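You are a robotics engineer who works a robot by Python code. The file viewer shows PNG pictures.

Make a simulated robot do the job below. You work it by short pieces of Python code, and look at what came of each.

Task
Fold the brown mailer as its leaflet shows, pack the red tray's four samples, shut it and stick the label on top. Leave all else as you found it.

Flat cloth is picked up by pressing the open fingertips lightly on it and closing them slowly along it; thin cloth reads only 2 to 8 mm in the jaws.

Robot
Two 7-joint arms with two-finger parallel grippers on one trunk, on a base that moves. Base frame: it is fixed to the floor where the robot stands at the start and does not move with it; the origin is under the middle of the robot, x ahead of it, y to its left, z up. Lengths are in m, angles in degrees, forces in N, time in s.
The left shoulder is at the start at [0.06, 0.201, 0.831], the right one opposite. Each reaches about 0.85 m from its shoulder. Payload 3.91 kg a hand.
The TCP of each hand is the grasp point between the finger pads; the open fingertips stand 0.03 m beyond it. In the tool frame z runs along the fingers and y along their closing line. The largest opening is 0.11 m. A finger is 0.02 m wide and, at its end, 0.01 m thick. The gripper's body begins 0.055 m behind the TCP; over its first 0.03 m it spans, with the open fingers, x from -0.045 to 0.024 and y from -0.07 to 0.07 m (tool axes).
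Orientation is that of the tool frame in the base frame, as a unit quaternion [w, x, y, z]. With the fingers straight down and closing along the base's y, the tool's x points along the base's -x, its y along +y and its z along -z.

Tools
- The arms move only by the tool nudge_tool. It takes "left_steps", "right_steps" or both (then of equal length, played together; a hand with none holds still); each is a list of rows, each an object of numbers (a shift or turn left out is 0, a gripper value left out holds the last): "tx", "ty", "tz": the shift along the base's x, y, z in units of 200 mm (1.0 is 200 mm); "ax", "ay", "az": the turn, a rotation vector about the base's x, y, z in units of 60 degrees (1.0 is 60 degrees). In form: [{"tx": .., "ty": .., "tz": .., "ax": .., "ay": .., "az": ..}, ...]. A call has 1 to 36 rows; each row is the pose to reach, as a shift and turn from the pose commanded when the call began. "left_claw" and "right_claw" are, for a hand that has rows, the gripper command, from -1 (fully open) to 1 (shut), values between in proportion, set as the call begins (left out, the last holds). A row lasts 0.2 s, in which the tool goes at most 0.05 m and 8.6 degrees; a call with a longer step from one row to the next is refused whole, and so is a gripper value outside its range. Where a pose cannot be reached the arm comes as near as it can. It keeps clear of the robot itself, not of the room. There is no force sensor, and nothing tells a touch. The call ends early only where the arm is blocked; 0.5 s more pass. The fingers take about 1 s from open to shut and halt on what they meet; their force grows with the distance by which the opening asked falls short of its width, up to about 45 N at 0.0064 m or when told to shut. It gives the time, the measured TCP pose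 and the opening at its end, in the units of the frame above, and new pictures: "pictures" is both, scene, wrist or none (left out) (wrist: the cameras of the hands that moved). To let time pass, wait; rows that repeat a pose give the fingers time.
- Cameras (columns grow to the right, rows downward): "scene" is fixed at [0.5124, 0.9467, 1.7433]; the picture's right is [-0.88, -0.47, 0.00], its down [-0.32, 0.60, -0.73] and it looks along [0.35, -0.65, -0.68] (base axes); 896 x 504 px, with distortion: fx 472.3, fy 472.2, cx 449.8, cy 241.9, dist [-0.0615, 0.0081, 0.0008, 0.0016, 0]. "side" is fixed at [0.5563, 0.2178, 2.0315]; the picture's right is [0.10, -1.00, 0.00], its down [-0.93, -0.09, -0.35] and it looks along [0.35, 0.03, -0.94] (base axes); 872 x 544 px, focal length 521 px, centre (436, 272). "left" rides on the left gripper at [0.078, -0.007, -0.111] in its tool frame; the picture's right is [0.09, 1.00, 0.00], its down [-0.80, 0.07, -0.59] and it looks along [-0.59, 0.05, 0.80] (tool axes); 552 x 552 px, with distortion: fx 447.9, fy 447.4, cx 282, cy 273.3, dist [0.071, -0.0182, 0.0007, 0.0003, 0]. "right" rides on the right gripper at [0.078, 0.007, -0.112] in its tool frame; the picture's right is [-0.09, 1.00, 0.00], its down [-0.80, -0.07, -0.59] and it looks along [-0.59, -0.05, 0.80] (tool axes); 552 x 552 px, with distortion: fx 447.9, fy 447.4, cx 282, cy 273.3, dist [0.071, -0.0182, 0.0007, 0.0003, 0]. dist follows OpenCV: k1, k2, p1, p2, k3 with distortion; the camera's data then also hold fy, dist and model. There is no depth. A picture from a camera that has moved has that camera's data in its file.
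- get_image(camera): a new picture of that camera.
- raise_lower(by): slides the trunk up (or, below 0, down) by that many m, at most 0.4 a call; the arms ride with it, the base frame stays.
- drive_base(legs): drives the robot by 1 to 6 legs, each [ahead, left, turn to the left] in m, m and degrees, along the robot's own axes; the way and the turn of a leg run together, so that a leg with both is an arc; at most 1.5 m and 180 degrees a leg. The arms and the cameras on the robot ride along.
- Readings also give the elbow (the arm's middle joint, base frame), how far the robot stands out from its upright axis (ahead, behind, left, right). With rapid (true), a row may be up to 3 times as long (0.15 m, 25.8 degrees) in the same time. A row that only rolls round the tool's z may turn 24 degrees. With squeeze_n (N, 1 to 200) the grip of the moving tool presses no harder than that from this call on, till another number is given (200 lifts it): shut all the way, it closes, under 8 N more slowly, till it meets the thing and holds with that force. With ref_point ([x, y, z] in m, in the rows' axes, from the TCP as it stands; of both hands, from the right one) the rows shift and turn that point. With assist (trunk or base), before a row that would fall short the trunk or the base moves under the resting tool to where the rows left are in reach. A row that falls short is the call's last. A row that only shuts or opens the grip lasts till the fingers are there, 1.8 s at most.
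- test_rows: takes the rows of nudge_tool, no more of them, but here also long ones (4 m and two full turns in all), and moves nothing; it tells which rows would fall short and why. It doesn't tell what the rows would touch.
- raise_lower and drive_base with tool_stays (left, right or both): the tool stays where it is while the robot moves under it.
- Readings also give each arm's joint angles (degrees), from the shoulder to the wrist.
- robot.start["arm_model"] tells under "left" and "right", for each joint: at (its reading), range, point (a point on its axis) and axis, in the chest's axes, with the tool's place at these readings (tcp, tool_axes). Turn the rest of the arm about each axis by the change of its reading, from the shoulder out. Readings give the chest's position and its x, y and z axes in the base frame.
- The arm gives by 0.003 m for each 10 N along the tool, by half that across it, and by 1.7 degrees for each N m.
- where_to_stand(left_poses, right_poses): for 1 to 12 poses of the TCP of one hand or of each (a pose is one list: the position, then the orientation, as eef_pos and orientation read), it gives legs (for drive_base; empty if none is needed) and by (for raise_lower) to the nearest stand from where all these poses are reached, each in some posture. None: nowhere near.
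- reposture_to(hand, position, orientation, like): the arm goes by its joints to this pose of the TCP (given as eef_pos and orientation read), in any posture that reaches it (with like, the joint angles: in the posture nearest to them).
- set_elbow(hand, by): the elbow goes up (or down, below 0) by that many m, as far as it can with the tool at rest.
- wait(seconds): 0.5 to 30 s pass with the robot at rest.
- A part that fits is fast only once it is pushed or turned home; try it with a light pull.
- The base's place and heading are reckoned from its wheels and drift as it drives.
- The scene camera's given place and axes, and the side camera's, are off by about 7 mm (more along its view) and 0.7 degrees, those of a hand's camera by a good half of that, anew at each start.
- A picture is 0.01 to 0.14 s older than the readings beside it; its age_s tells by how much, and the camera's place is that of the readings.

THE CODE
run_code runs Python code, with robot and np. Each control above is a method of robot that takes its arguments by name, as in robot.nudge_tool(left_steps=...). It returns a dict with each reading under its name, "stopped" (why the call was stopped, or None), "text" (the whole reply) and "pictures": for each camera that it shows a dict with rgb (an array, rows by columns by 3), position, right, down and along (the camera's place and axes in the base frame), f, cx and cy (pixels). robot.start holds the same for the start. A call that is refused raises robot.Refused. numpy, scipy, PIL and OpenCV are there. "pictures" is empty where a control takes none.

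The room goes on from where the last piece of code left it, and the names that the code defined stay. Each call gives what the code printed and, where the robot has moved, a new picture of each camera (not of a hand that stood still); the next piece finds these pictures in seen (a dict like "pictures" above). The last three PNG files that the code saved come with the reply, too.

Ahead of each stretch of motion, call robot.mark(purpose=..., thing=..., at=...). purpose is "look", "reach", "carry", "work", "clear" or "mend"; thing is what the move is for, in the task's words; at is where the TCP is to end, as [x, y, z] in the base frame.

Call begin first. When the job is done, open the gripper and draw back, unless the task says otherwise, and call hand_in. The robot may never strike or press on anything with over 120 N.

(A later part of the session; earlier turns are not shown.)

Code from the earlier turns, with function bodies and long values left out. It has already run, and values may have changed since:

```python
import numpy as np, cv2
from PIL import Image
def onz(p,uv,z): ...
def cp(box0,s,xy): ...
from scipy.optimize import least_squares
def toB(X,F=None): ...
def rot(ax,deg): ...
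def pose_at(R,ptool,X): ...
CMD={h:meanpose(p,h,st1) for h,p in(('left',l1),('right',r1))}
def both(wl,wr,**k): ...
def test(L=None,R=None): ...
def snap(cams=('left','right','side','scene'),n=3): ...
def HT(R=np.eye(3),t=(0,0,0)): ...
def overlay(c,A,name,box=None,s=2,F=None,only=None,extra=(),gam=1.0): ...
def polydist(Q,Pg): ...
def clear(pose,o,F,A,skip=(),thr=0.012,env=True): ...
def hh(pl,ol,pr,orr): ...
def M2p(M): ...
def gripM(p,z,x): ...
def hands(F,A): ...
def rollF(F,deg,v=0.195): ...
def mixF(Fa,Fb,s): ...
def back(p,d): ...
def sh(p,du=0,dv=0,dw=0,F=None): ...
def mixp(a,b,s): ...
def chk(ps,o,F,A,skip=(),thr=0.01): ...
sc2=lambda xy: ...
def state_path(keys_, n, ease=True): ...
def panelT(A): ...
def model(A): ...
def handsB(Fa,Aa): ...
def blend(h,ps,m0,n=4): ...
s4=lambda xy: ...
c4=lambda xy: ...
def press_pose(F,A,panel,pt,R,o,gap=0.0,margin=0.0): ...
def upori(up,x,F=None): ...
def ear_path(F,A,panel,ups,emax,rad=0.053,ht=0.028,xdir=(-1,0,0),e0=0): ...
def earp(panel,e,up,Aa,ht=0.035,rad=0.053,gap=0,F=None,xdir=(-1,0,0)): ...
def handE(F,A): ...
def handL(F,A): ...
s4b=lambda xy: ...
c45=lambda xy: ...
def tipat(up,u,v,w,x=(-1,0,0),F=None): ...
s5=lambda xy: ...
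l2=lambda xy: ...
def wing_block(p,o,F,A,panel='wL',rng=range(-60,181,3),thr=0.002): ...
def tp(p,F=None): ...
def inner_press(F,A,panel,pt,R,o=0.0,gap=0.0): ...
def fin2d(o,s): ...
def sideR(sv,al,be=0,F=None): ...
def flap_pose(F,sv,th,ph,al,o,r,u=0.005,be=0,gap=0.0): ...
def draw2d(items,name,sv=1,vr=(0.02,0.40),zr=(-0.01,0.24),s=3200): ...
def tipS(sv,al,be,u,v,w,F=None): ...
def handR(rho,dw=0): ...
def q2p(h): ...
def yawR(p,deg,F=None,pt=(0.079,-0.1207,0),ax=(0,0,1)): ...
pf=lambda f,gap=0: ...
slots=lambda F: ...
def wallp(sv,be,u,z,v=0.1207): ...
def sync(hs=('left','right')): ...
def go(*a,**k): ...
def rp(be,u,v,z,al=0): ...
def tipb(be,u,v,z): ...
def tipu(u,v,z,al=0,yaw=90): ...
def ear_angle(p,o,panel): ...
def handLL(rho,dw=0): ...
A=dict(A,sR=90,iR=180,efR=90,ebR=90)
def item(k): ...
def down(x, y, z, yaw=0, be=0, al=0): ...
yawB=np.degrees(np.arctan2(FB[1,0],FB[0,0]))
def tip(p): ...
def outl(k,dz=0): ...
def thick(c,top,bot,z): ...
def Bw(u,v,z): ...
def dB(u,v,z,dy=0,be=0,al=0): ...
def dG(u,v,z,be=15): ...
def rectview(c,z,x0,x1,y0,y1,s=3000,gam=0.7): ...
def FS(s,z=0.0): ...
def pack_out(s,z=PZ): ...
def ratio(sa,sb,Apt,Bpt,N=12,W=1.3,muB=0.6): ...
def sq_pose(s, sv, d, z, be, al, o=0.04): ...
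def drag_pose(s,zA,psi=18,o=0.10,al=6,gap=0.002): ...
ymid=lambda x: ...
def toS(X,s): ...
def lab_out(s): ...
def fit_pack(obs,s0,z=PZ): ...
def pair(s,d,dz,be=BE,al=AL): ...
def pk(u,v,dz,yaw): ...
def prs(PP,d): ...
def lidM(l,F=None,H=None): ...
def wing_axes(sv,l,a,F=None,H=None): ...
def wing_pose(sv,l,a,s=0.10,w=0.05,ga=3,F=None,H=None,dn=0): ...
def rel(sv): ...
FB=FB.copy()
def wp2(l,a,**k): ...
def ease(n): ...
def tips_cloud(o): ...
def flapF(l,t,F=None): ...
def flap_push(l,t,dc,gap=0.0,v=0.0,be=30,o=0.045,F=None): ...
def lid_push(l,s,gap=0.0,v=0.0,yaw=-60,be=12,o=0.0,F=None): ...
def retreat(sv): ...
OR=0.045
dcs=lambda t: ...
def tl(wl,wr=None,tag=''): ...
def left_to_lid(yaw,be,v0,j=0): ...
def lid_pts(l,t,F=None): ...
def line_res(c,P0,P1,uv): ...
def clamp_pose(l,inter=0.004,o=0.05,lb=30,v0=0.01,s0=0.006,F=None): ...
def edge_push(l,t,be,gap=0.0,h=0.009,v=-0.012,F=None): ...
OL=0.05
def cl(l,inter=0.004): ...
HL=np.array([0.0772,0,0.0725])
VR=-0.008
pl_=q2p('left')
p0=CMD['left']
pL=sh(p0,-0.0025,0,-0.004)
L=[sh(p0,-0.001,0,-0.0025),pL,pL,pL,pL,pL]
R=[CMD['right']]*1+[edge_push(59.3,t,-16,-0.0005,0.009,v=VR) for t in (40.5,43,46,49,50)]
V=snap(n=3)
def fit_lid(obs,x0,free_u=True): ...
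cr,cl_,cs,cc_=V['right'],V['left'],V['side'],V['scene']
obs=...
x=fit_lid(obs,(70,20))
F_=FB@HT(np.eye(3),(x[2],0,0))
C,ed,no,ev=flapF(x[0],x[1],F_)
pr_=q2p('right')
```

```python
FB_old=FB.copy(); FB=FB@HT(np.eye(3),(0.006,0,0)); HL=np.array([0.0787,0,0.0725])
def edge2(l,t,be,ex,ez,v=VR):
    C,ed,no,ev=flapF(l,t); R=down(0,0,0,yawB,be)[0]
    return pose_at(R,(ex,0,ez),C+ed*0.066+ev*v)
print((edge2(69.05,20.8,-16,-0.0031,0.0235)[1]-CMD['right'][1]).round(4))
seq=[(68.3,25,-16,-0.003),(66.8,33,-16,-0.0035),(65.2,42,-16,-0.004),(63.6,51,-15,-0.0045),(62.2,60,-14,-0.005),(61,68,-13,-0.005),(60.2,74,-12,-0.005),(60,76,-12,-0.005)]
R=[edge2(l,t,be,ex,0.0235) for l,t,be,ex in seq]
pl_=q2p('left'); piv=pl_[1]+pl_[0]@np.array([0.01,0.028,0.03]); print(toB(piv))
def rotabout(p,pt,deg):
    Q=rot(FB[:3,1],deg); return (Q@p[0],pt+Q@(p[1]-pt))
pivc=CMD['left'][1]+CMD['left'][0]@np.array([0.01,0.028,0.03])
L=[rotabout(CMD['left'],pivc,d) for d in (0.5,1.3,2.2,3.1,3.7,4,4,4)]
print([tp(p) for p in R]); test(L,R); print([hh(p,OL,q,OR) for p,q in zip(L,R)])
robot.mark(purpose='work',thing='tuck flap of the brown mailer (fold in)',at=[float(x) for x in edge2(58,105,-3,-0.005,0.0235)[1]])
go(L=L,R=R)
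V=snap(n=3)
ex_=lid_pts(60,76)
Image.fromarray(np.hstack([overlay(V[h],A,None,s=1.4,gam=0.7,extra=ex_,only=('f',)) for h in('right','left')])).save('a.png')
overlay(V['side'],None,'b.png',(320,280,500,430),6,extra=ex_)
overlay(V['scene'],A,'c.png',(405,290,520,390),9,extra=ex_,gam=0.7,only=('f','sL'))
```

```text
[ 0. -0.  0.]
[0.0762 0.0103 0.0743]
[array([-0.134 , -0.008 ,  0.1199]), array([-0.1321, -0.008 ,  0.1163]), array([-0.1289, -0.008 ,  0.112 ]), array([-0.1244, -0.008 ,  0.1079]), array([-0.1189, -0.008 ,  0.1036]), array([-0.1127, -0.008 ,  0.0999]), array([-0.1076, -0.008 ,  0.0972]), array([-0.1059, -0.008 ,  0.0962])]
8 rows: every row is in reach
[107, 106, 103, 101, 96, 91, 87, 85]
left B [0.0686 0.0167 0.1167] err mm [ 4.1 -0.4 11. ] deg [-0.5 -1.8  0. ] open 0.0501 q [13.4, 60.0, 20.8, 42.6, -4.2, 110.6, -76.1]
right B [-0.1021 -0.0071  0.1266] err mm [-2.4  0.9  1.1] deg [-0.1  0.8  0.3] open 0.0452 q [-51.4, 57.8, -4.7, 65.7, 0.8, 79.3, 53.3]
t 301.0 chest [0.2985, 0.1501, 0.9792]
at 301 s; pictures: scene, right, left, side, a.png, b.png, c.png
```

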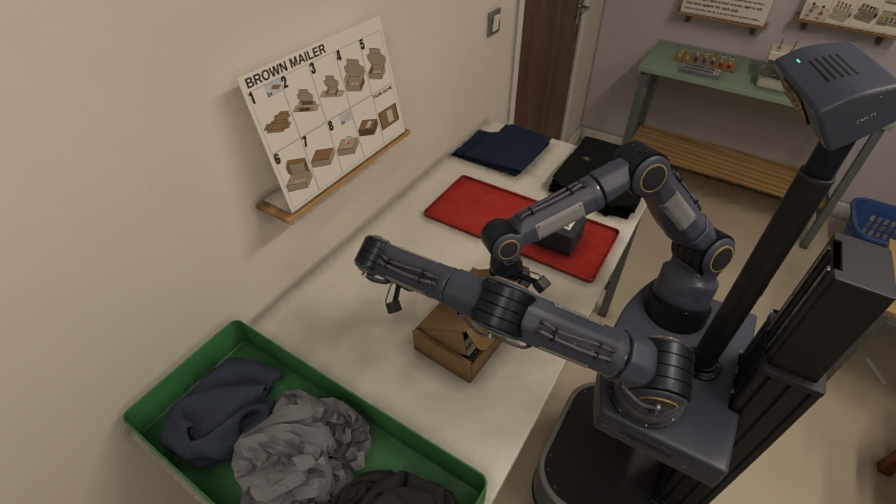

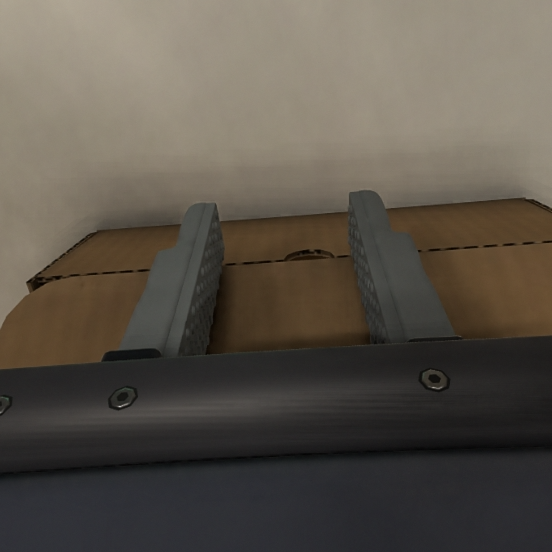

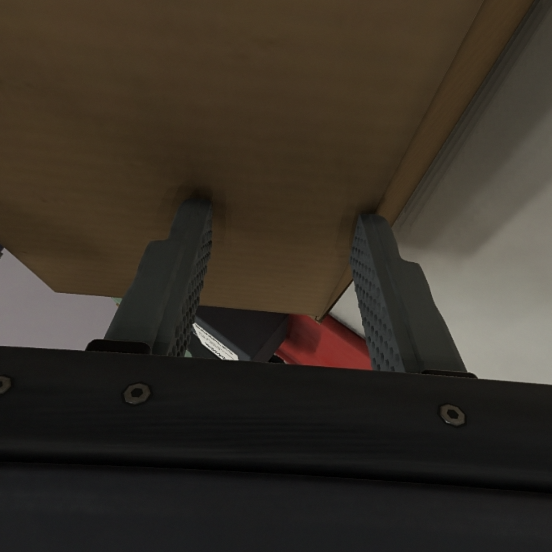

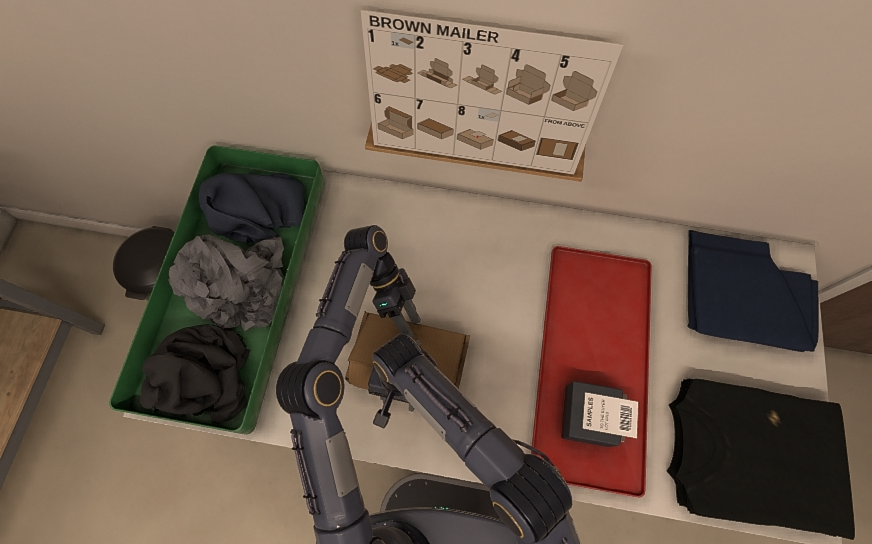

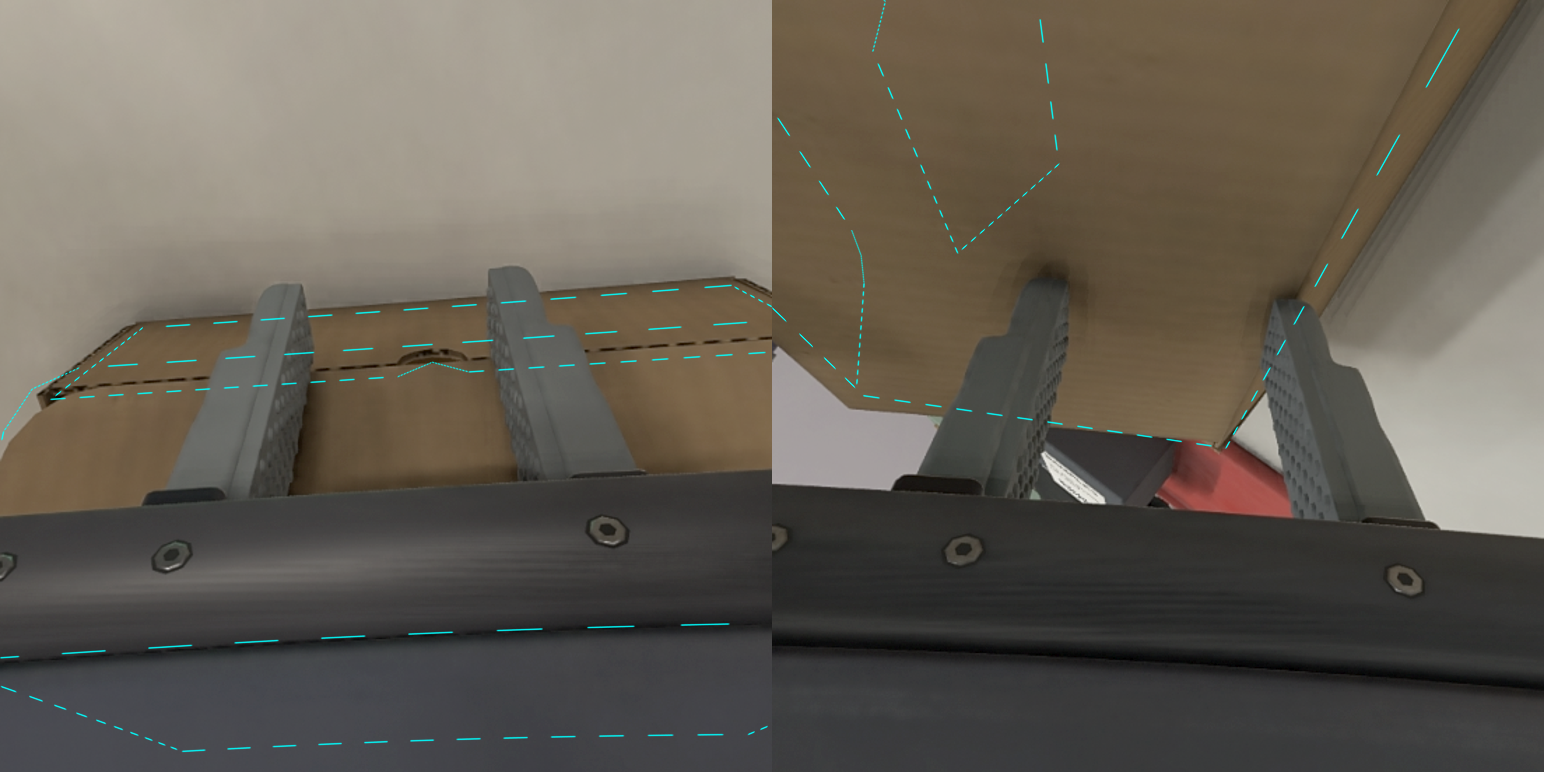

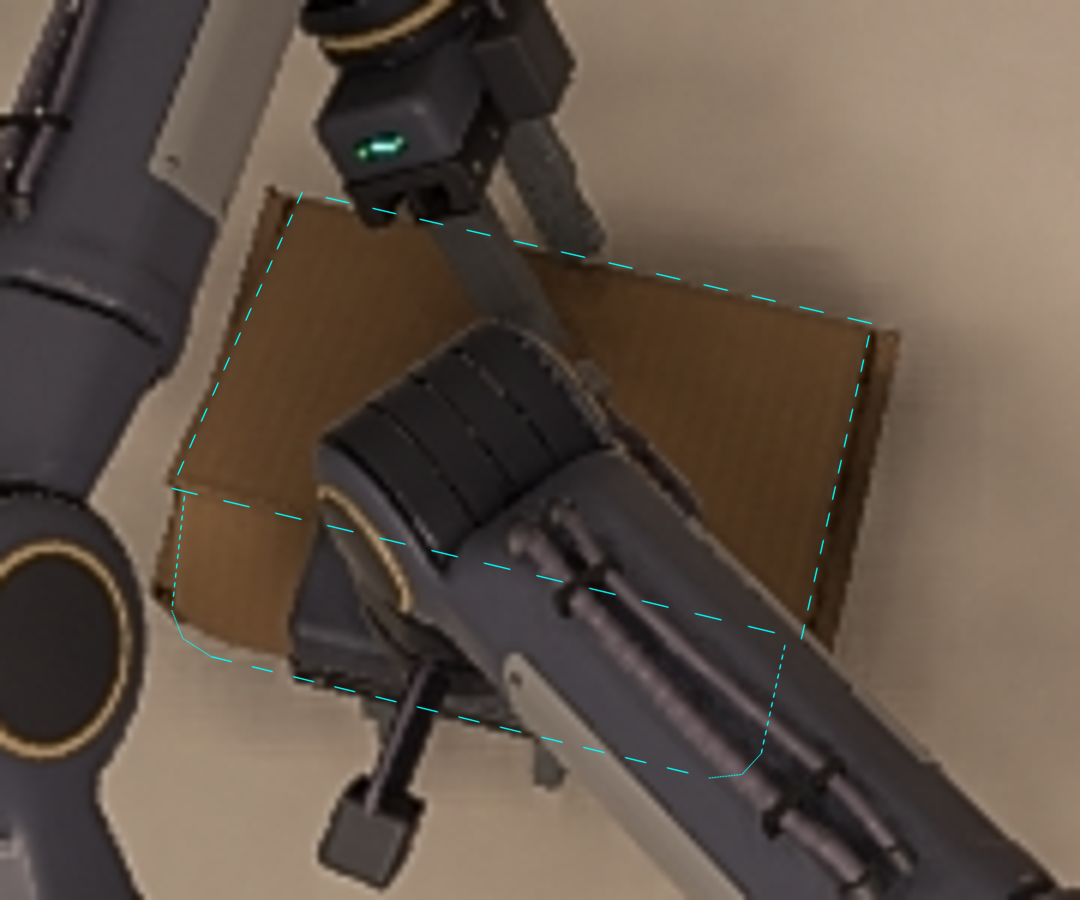

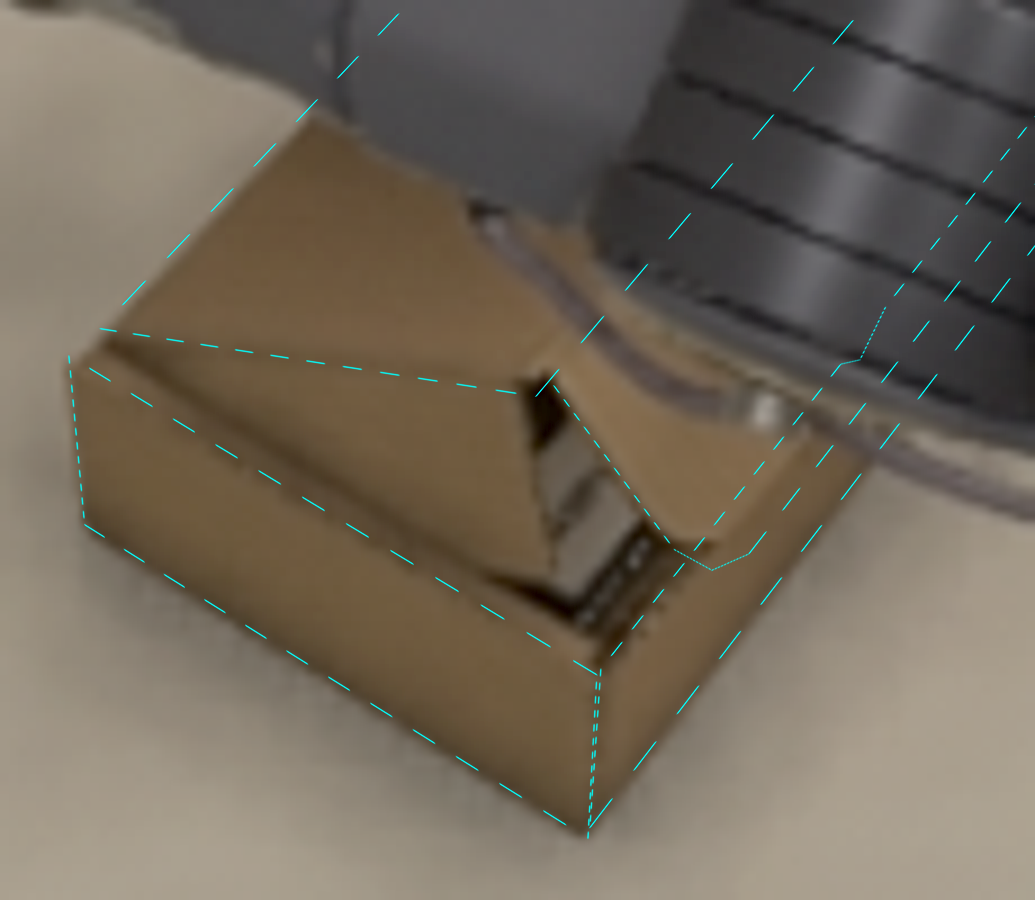

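```python
cr,cl_,cs,cc_=V['right'],V['left'],V['side'],V['scene']
overlay(cr,None,'a.png',(0,180,330,380),4.6,gam=0.7)
obs=[(cr,'tip',np.array((150,384))/1.4),(cr,'tip',np.array((700,345))/1.4),(cl_,'hinge',np.array((1385-772,125))/1.4),(cl_,'hinge',np.array((1322-772,250))/1.4),(cl_,'sideR',np.array((866-772,409))/1.4),(cl_,'sideR',np.array((1100-772,431))/1.4),(cl_,'crease',np.array((790-772,360))/1.4),
(cs,'crease',cp((320,280),6,(250,500))),(cs,'tip',cp((320,280),6,(260,648))),(cs,'hinge',cp((320,280),6,(750,302))),(cc_,'sideL',cp((405,290),9,(500,375))),(cc_,'flapL',cp((405,290),9,(640,510)))]
x=fit_lid(obs,(58,84))
F_=FB@HT(np.eye(3),(x[2],0,0)); C,ed,no,ev=flapF(x[0],x[1],F_); print('edge',toB(C+ed*0.066),'crease',toB(C))
pr_=q2p('right'); print('edge in tool frame',(C+ed*0.066-pr_[1])@pr_[0], 'cmd',(C+ed*0.066-CMD['right'][1])@CMD['right'][0])
print('finger far corner',toB(pr_[1]+pr_[0]@np.array([-0.01,0,0.03])),'near',toB(pr_[1]+pr_[0]@np.array([0.01,0,0.03])))
print('wall bottom',[toB(onz(cr,np.array(p)/1.4,0.799)) for p in [(138,323),(735,277)]],'wall top corner',toB(onz(cr,np.array((39,397))/1.4,0.8745)))
pl_=q2p('left'); print([toB(pl_[1]+pl_[0]@np.array([0.01,s*0.025,0.03])) for s in(1,-1)])
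overlay(cr,A,'b.png',(0,180,552,380),2.8,gam=0.7,extra=lid_pts(x[0],x[1],F_),only=('f','sR','sL'))
```

```text
l,t,du [56.8245 81.2115 -0.0026] [ 0.7 -1.1  0.3 -1.2  1.5  0.7 -2.1 -0.4  1.3  0.  -0.5 -1.  -0. ]
edge [-0.0961 -0.      0.1071] crease [-0.052  -0.      0.1562]
edge in tool frame [-0.0102  0.0071  0.0176] cmd [-0.0073  0.008   0.0173]
finger far corner [-0.099  -0.0071  0.0951] near [-0.1185 -0.0072  0.0995]
wall bottom [array([-0.0801, -0.1226, -0.002 ]), array([-0.0812,  0.1231, -0.002 ])] wall top corner [-0.0808 -0.123   0.0735]
[array([0.0719, 0.0095, 0.0772]), array([0.0305, 0.0097, 0.1053])]
at 301 s; pictures: a.png, b.png
```

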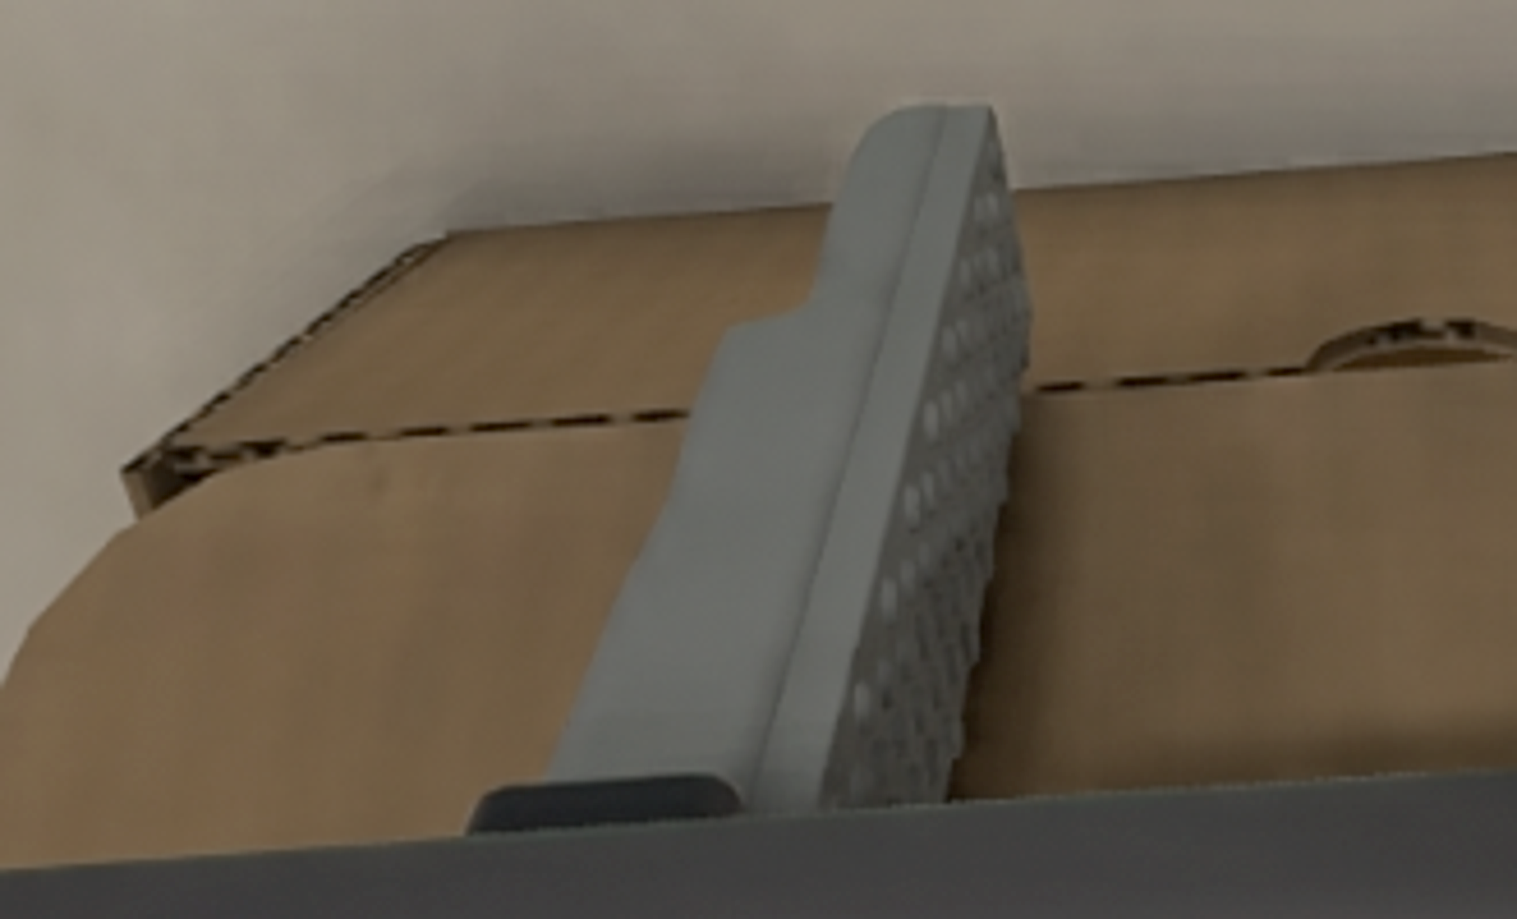

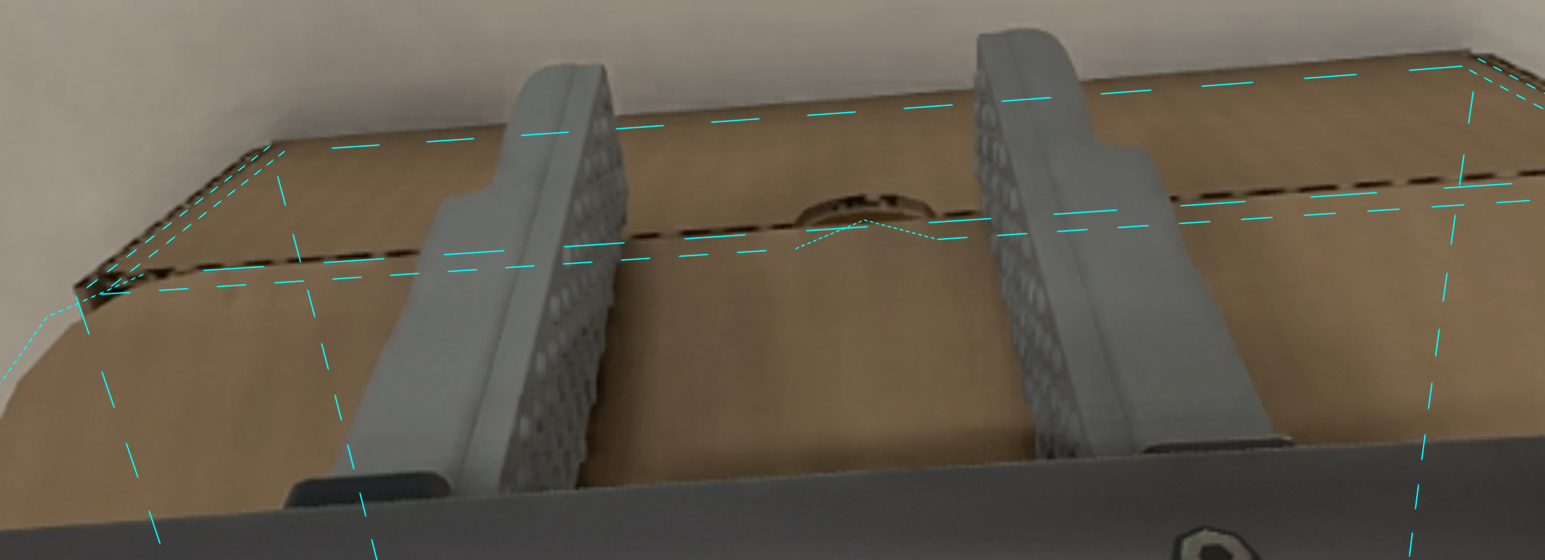

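```python
HL=np.array([0.0761,0,0.0725])
print((edge2(56.8,81.2,-12,-0.0073,0.0173)[1]-CMD['right'][1]).round(4))
seq=[(57,84,-11),(57.3,90,-8),(57.7,96,-5),(58.1,101,-2),(58.4,104.5,0),(58.5,105.5,0)]
R=[edge2(l,t,be,-0.0075,0.0173) for l,t,be in seq]
print([toB(p[1]+p[0]@np.array([-0.01,0,0.03])) for p in R]); test(R=R)
for p,q in zip(R,seq): print({k:v for k,v in clear(p,OR,FB@HT(np.eye(3),(-0.003,0,0)),dict(A,l=q[0],t=q[1]),thr=0.01).items() if k[:3] not in('tip','fin') or k.endswith('/f')})
go(R=R)
V=snap(n=3)
ex_=lid_pts(58.5,105.5)
pr_=q2p('right'); print('finger far corner',toB(pr_[1]+pr_[0]@np.array([-0.01,0,0.03])))
overlay(V['right'],A,'a.png',(0,150,552,380),2.8,gam=0.7,extra=ex_,only=('f',))
overlay(V['right'],None,'b.png',(130,170,430,360),5,gam=0.6)
overlay(V['scene'],A,'c.png',(405,290,520,390),9,extra=ex_,gam=0.7,only=('f','sL'))
```

```text
[ 0.     -0.      0.0001]
[array([-0.0937, -0.008 ,  0.0916]), array([-0.0876, -0.008 ,  0.0867]), array([-0.0811, -0.008 ,  0.0822]), array([-0.0753, -0.008 ,  0.0789]), array([-0.0711, -0.008 ,  0.0769]), array([-0.07  , -0.008 ,  0.0763])]
6 rows: every row is in reach
{}
{}
{}
{'body/t': 10, 'tipp/f': 7, 'tipm/f': 7}
{'body/l': 9, 'body/t': 9, 'tipp/f': 5, 'tipm/f': 5}
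{'body/l': 8, 'body/t': 9, 'tipp/f': 4, 'tipm/f': 4}
left B [0.0683 0.0168 0.1166] err mm [ 3.7 -0.2 10.9] deg [-0.7 -1.4  0.1] open 0.0499 q [13.4, 60.2, 20.8, 42.4, -4.2, 110.9, -76.1]
right B [-0.0814 -0.0088  0.1093] err mm [-1.3 -0.8  3. ] deg [-0.   0.5  0.3] open 0.0452 q [-55.4, 56.7, -8.8, 71.5, -5.7, 67.8, 55.8]
t 302.4 chest [0.2983, 0.1501, 0.9792]
finger far corner [-0.0716 -0.0088  0.0792]
at 302 s; pictures: scene, right, side, a.png, b.png, c.png
```

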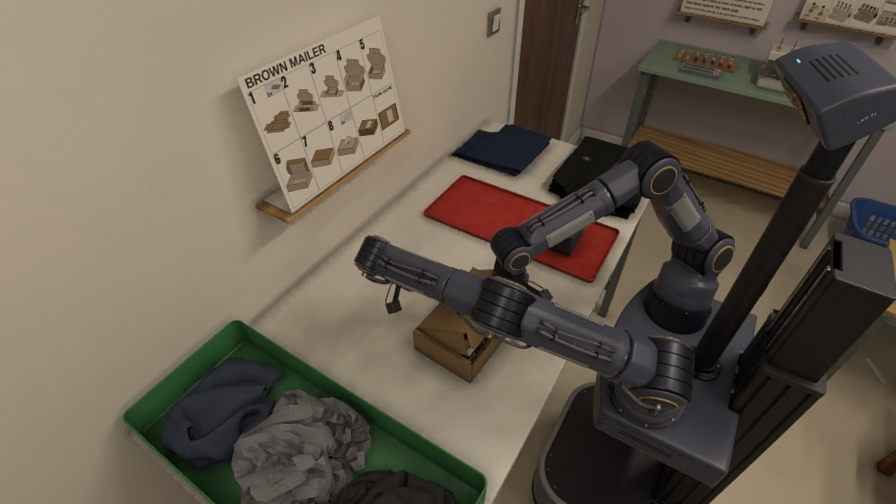

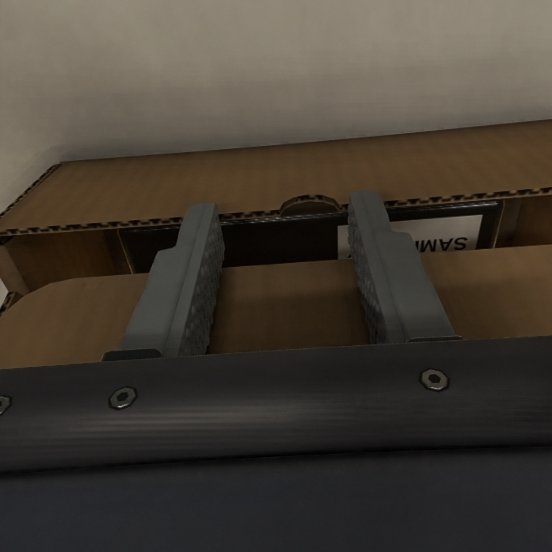

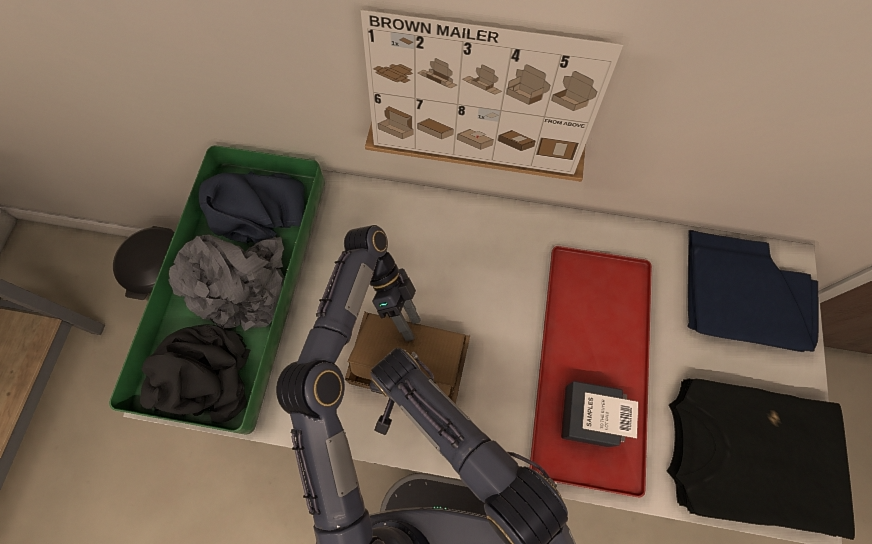

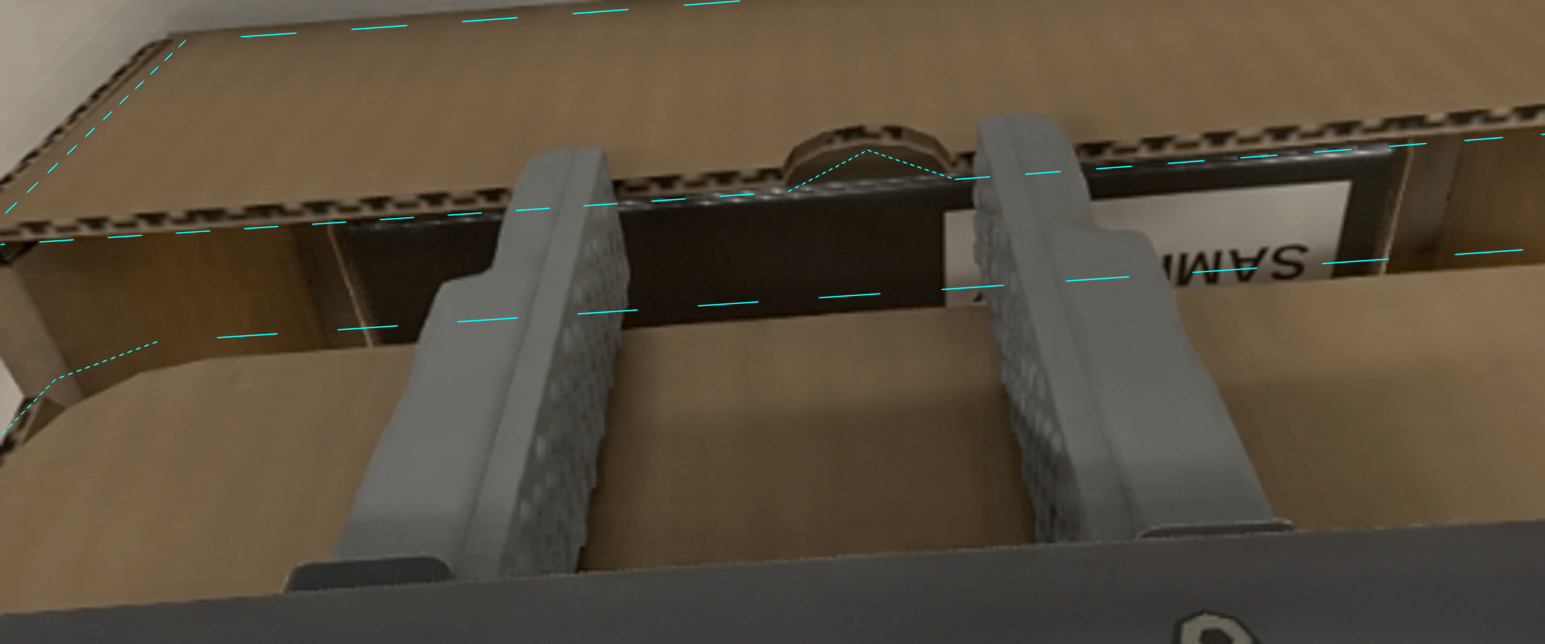

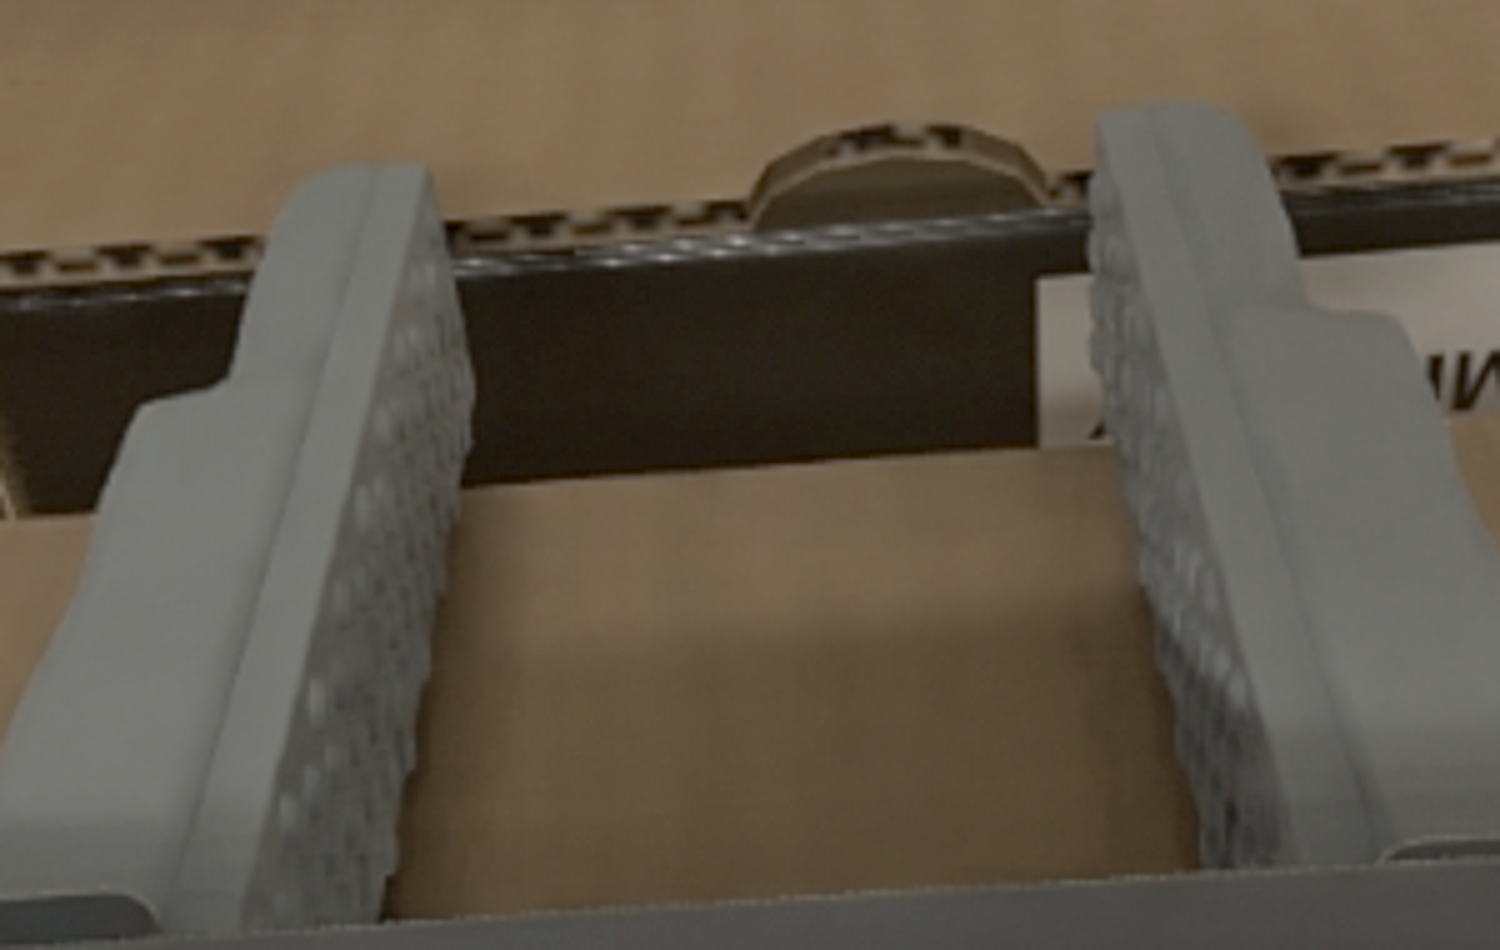

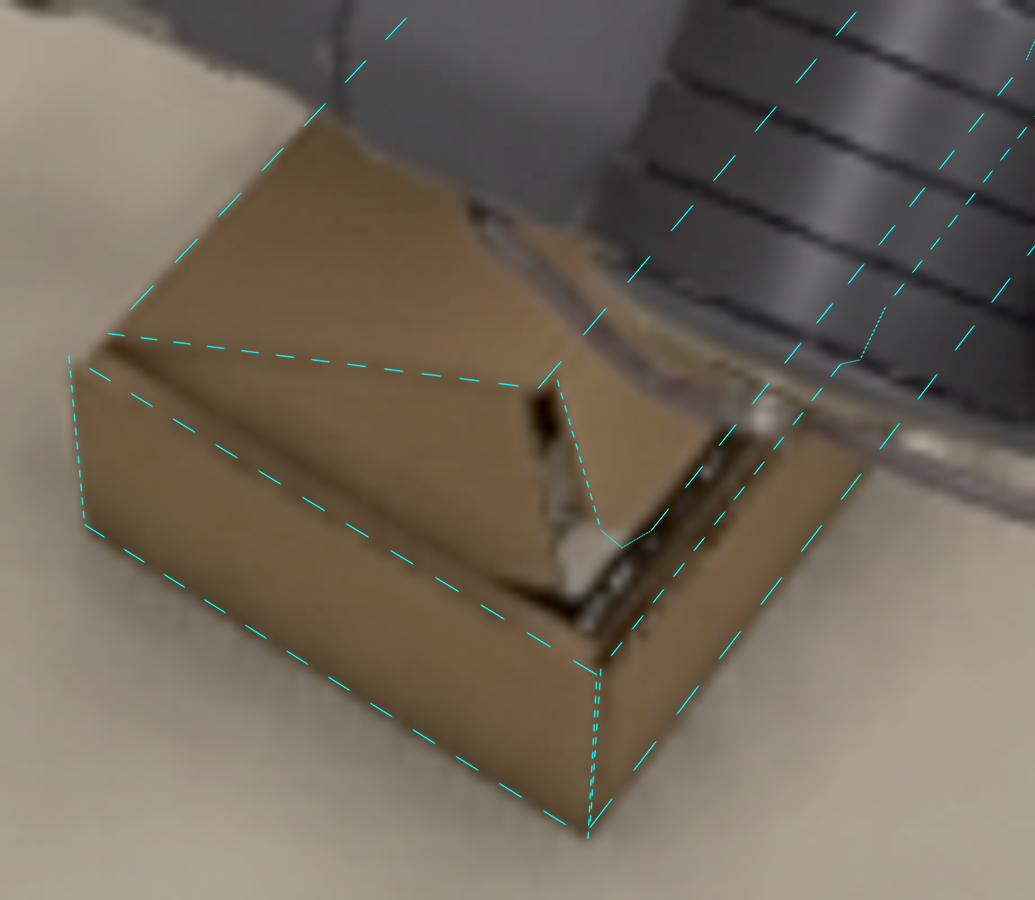

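```python
import inspect
V=snap()
overlay(V['side'],None,'a.png',(320,280,500,430),6)
overlay(V['scene'],None,'b.png',(405,290,520,390),9)
im=np.hstack([V['left']['rgb'],V['right']['rgb']]); Image.fromarray(im).resize((1656,828),Image.BICUBIC).save('c.png')
for h in ('left','right'):
    p=q2p(h); print(h,toB(p[1]).round(4),toB(CMD[h][1]).round(4)); print((FB[:3,:3].T@p[0]).round(3))
```

```text
left [0.0683 0.0168 0.1166] [0.0645 0.0171 0.1057]
[[-0.293  0.824 -0.486]
 [ 0.852 -0.006 -0.524]
 [-0.434 -0.567 -0.7  ]]
right [-0.0814 -0.0088  0.1093] [-0.08   -0.008   0.1063]
[[-1.    -0.005 -0.008]
 [-0.005  1.    -0.001]
 [ 0.008 -0.001 -1.   ]]
at 302 s; pictures: a.png, b.png, c.png
```

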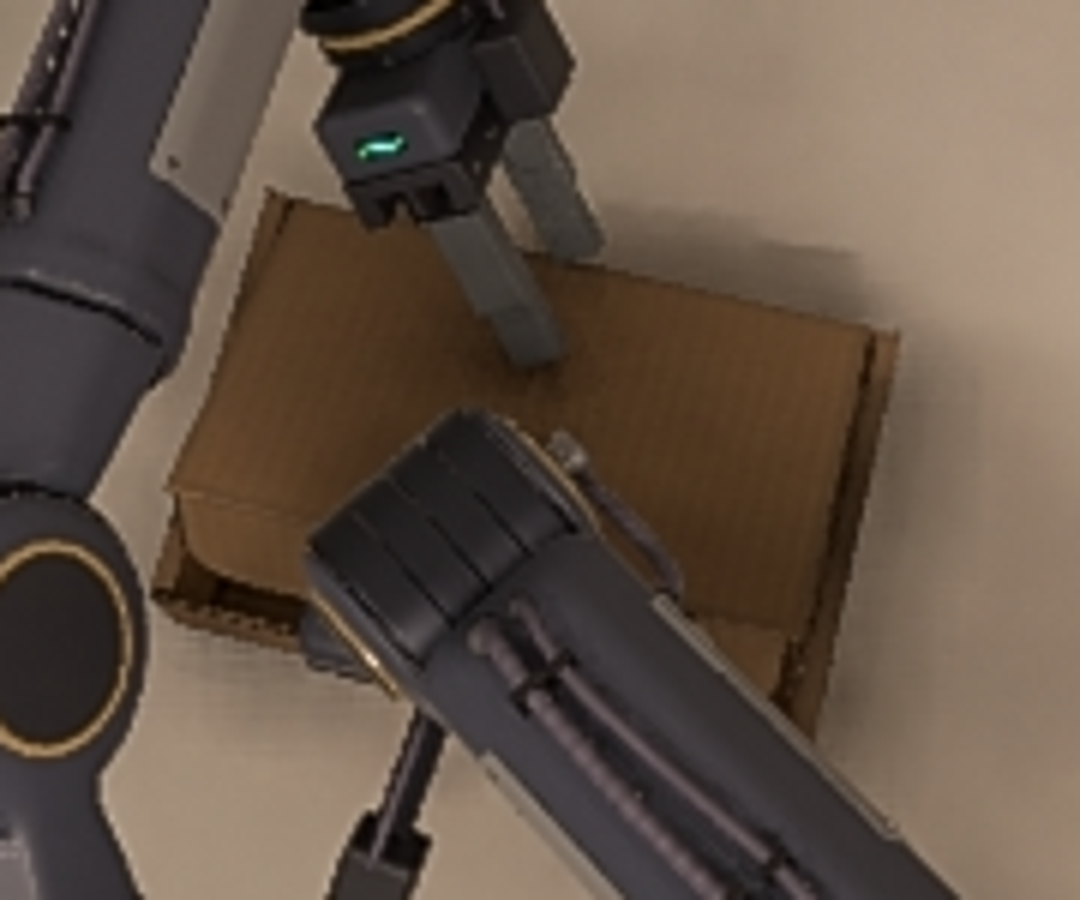

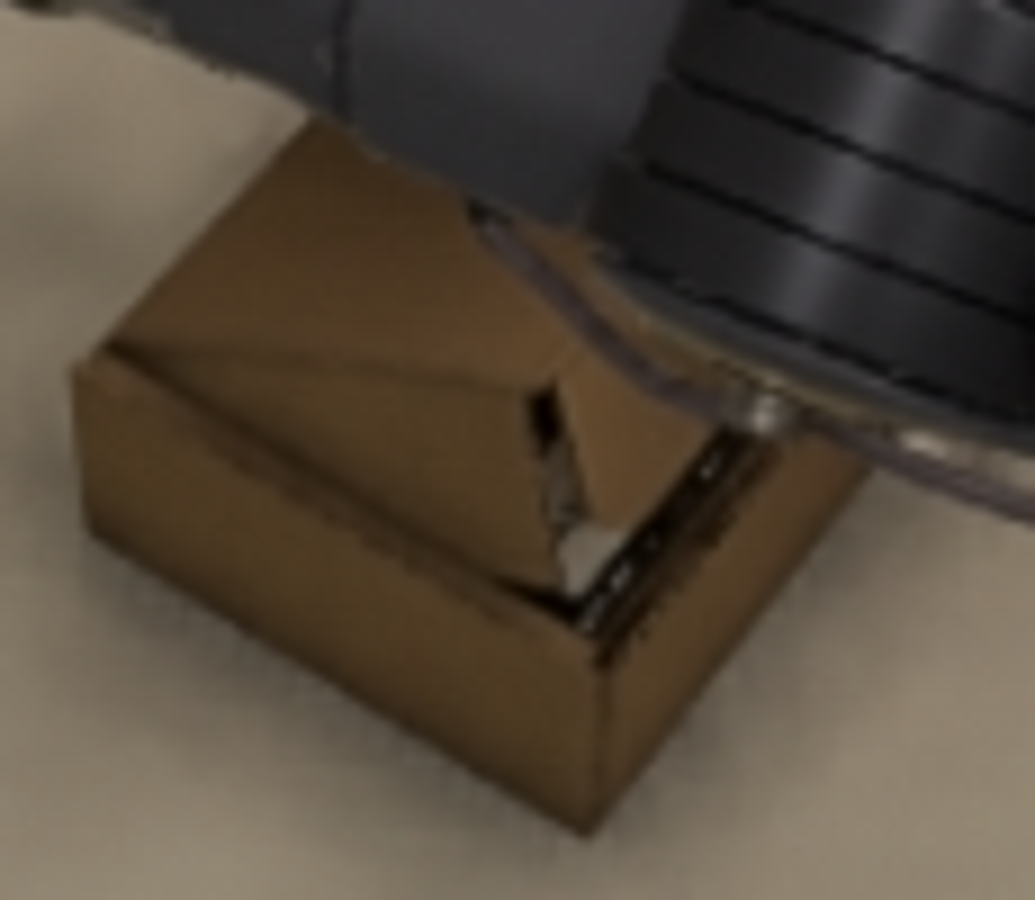

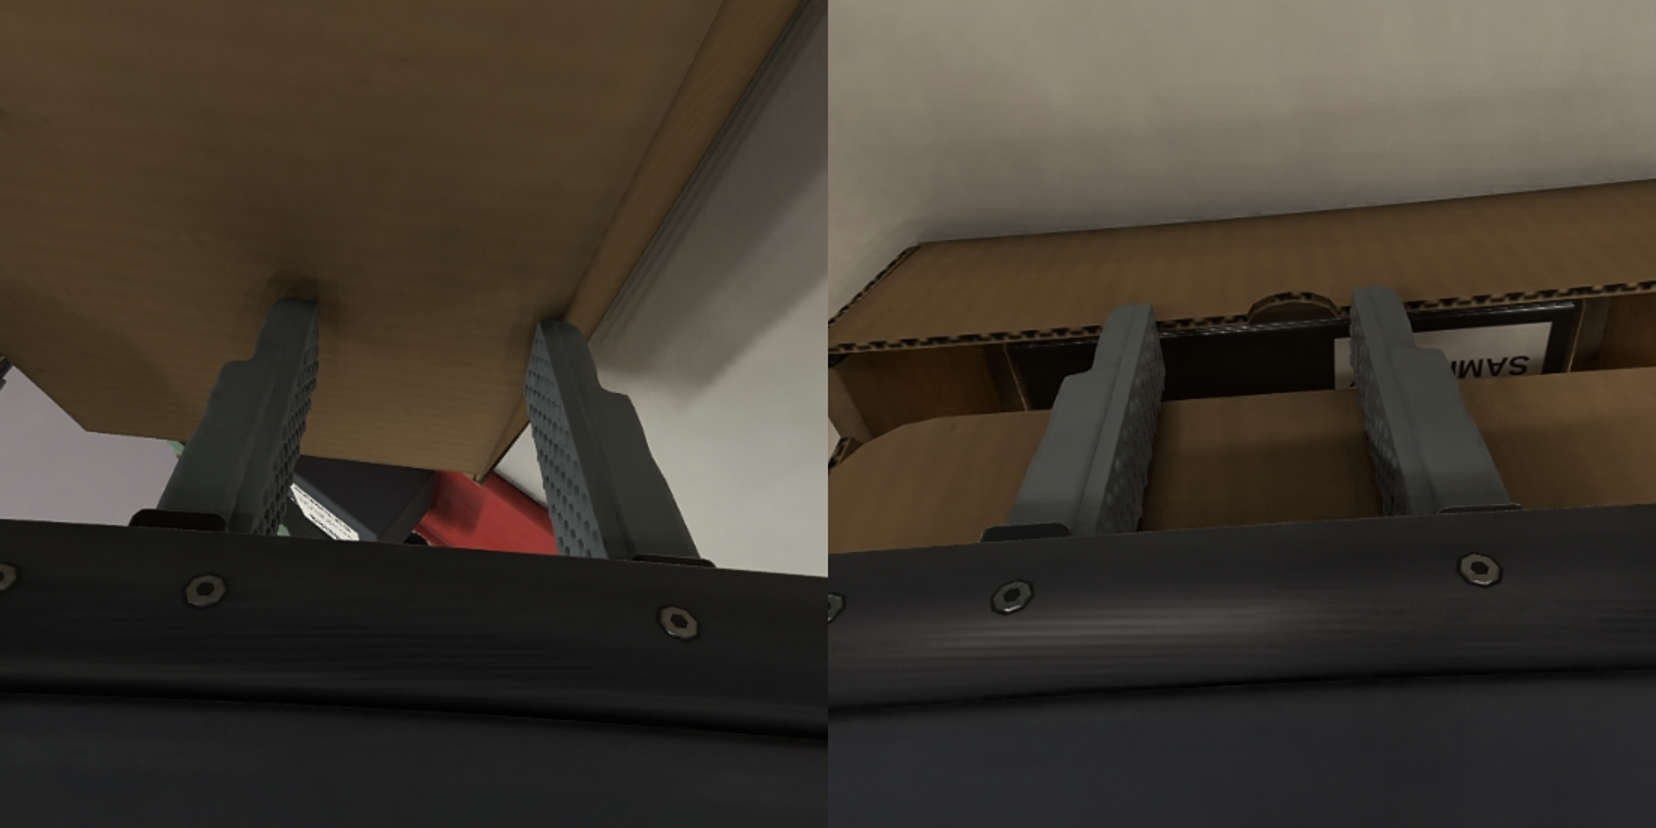

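```python
pivc=CMD['left'][1]+CMD['left'][0]@np.array([0.01,0.028,0.03])
cr=CMD['right'][1]+CMD['right'][0]@np.array([-0.01,0,0.03]); print(toB(cr))
def rcorner(u,z,be): return pose_at(down(0,0,0,yawB,be)[0],(-0.01,0,0.03),Bw(u,VR,z))
L,R=both([rotabout(CMD['left'],pivc,-6),rotabout(CMD['left'],pivc,-12)],[rcorner(-0.0705,0.0755,1),rcorner(-0.071,0.075,2)],a=2.5)
test(L,R); print(hh(L[-1],OL,R[-1],OR))
robot.mark(purpose='work',thing='mailer lid: tuck flap in',at=list(map(float,R[-1][1])))
r=go(L,R)
V=snap()
overlay(V['side'],None,'a.png',(320,280,500,430),6)
overlay(V['scene'],None,'b.png',(405,290,520,390),9,extra=lid_pts(67,106))
im=np.hstack([V['left']['rgb'],V['right']['rgb']]); Image.fromarray(im).resize((1656,828),Image.BICUBIC).save('c.png')
```

```text
[-0.07   -0.008   0.0763]
7 rows: every row is in reach
66
left B [0.0592 0.0179 0.1147] err mm [ 3.2  0.8 10.9] deg [-0.5 -0.4  0.2] open 0.0503 q [16.7, 51.4, 22.4, 57.2, -5.3, 95.9, -81.3]
right B [-0.0847 -0.0081  0.1056] err mm [-2.7 -0.1  1. ] deg [-0.   0.5  0.4] open 0.0452 q [-56.6, 56.3, -9.5, 73.3, -6.6, 65.6, 56.7]
t 304.0 chest [0.298, 0.15, 0.979]
at 304 s; pictures: scene, right, left, side, a.png, b.png, c.png
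```

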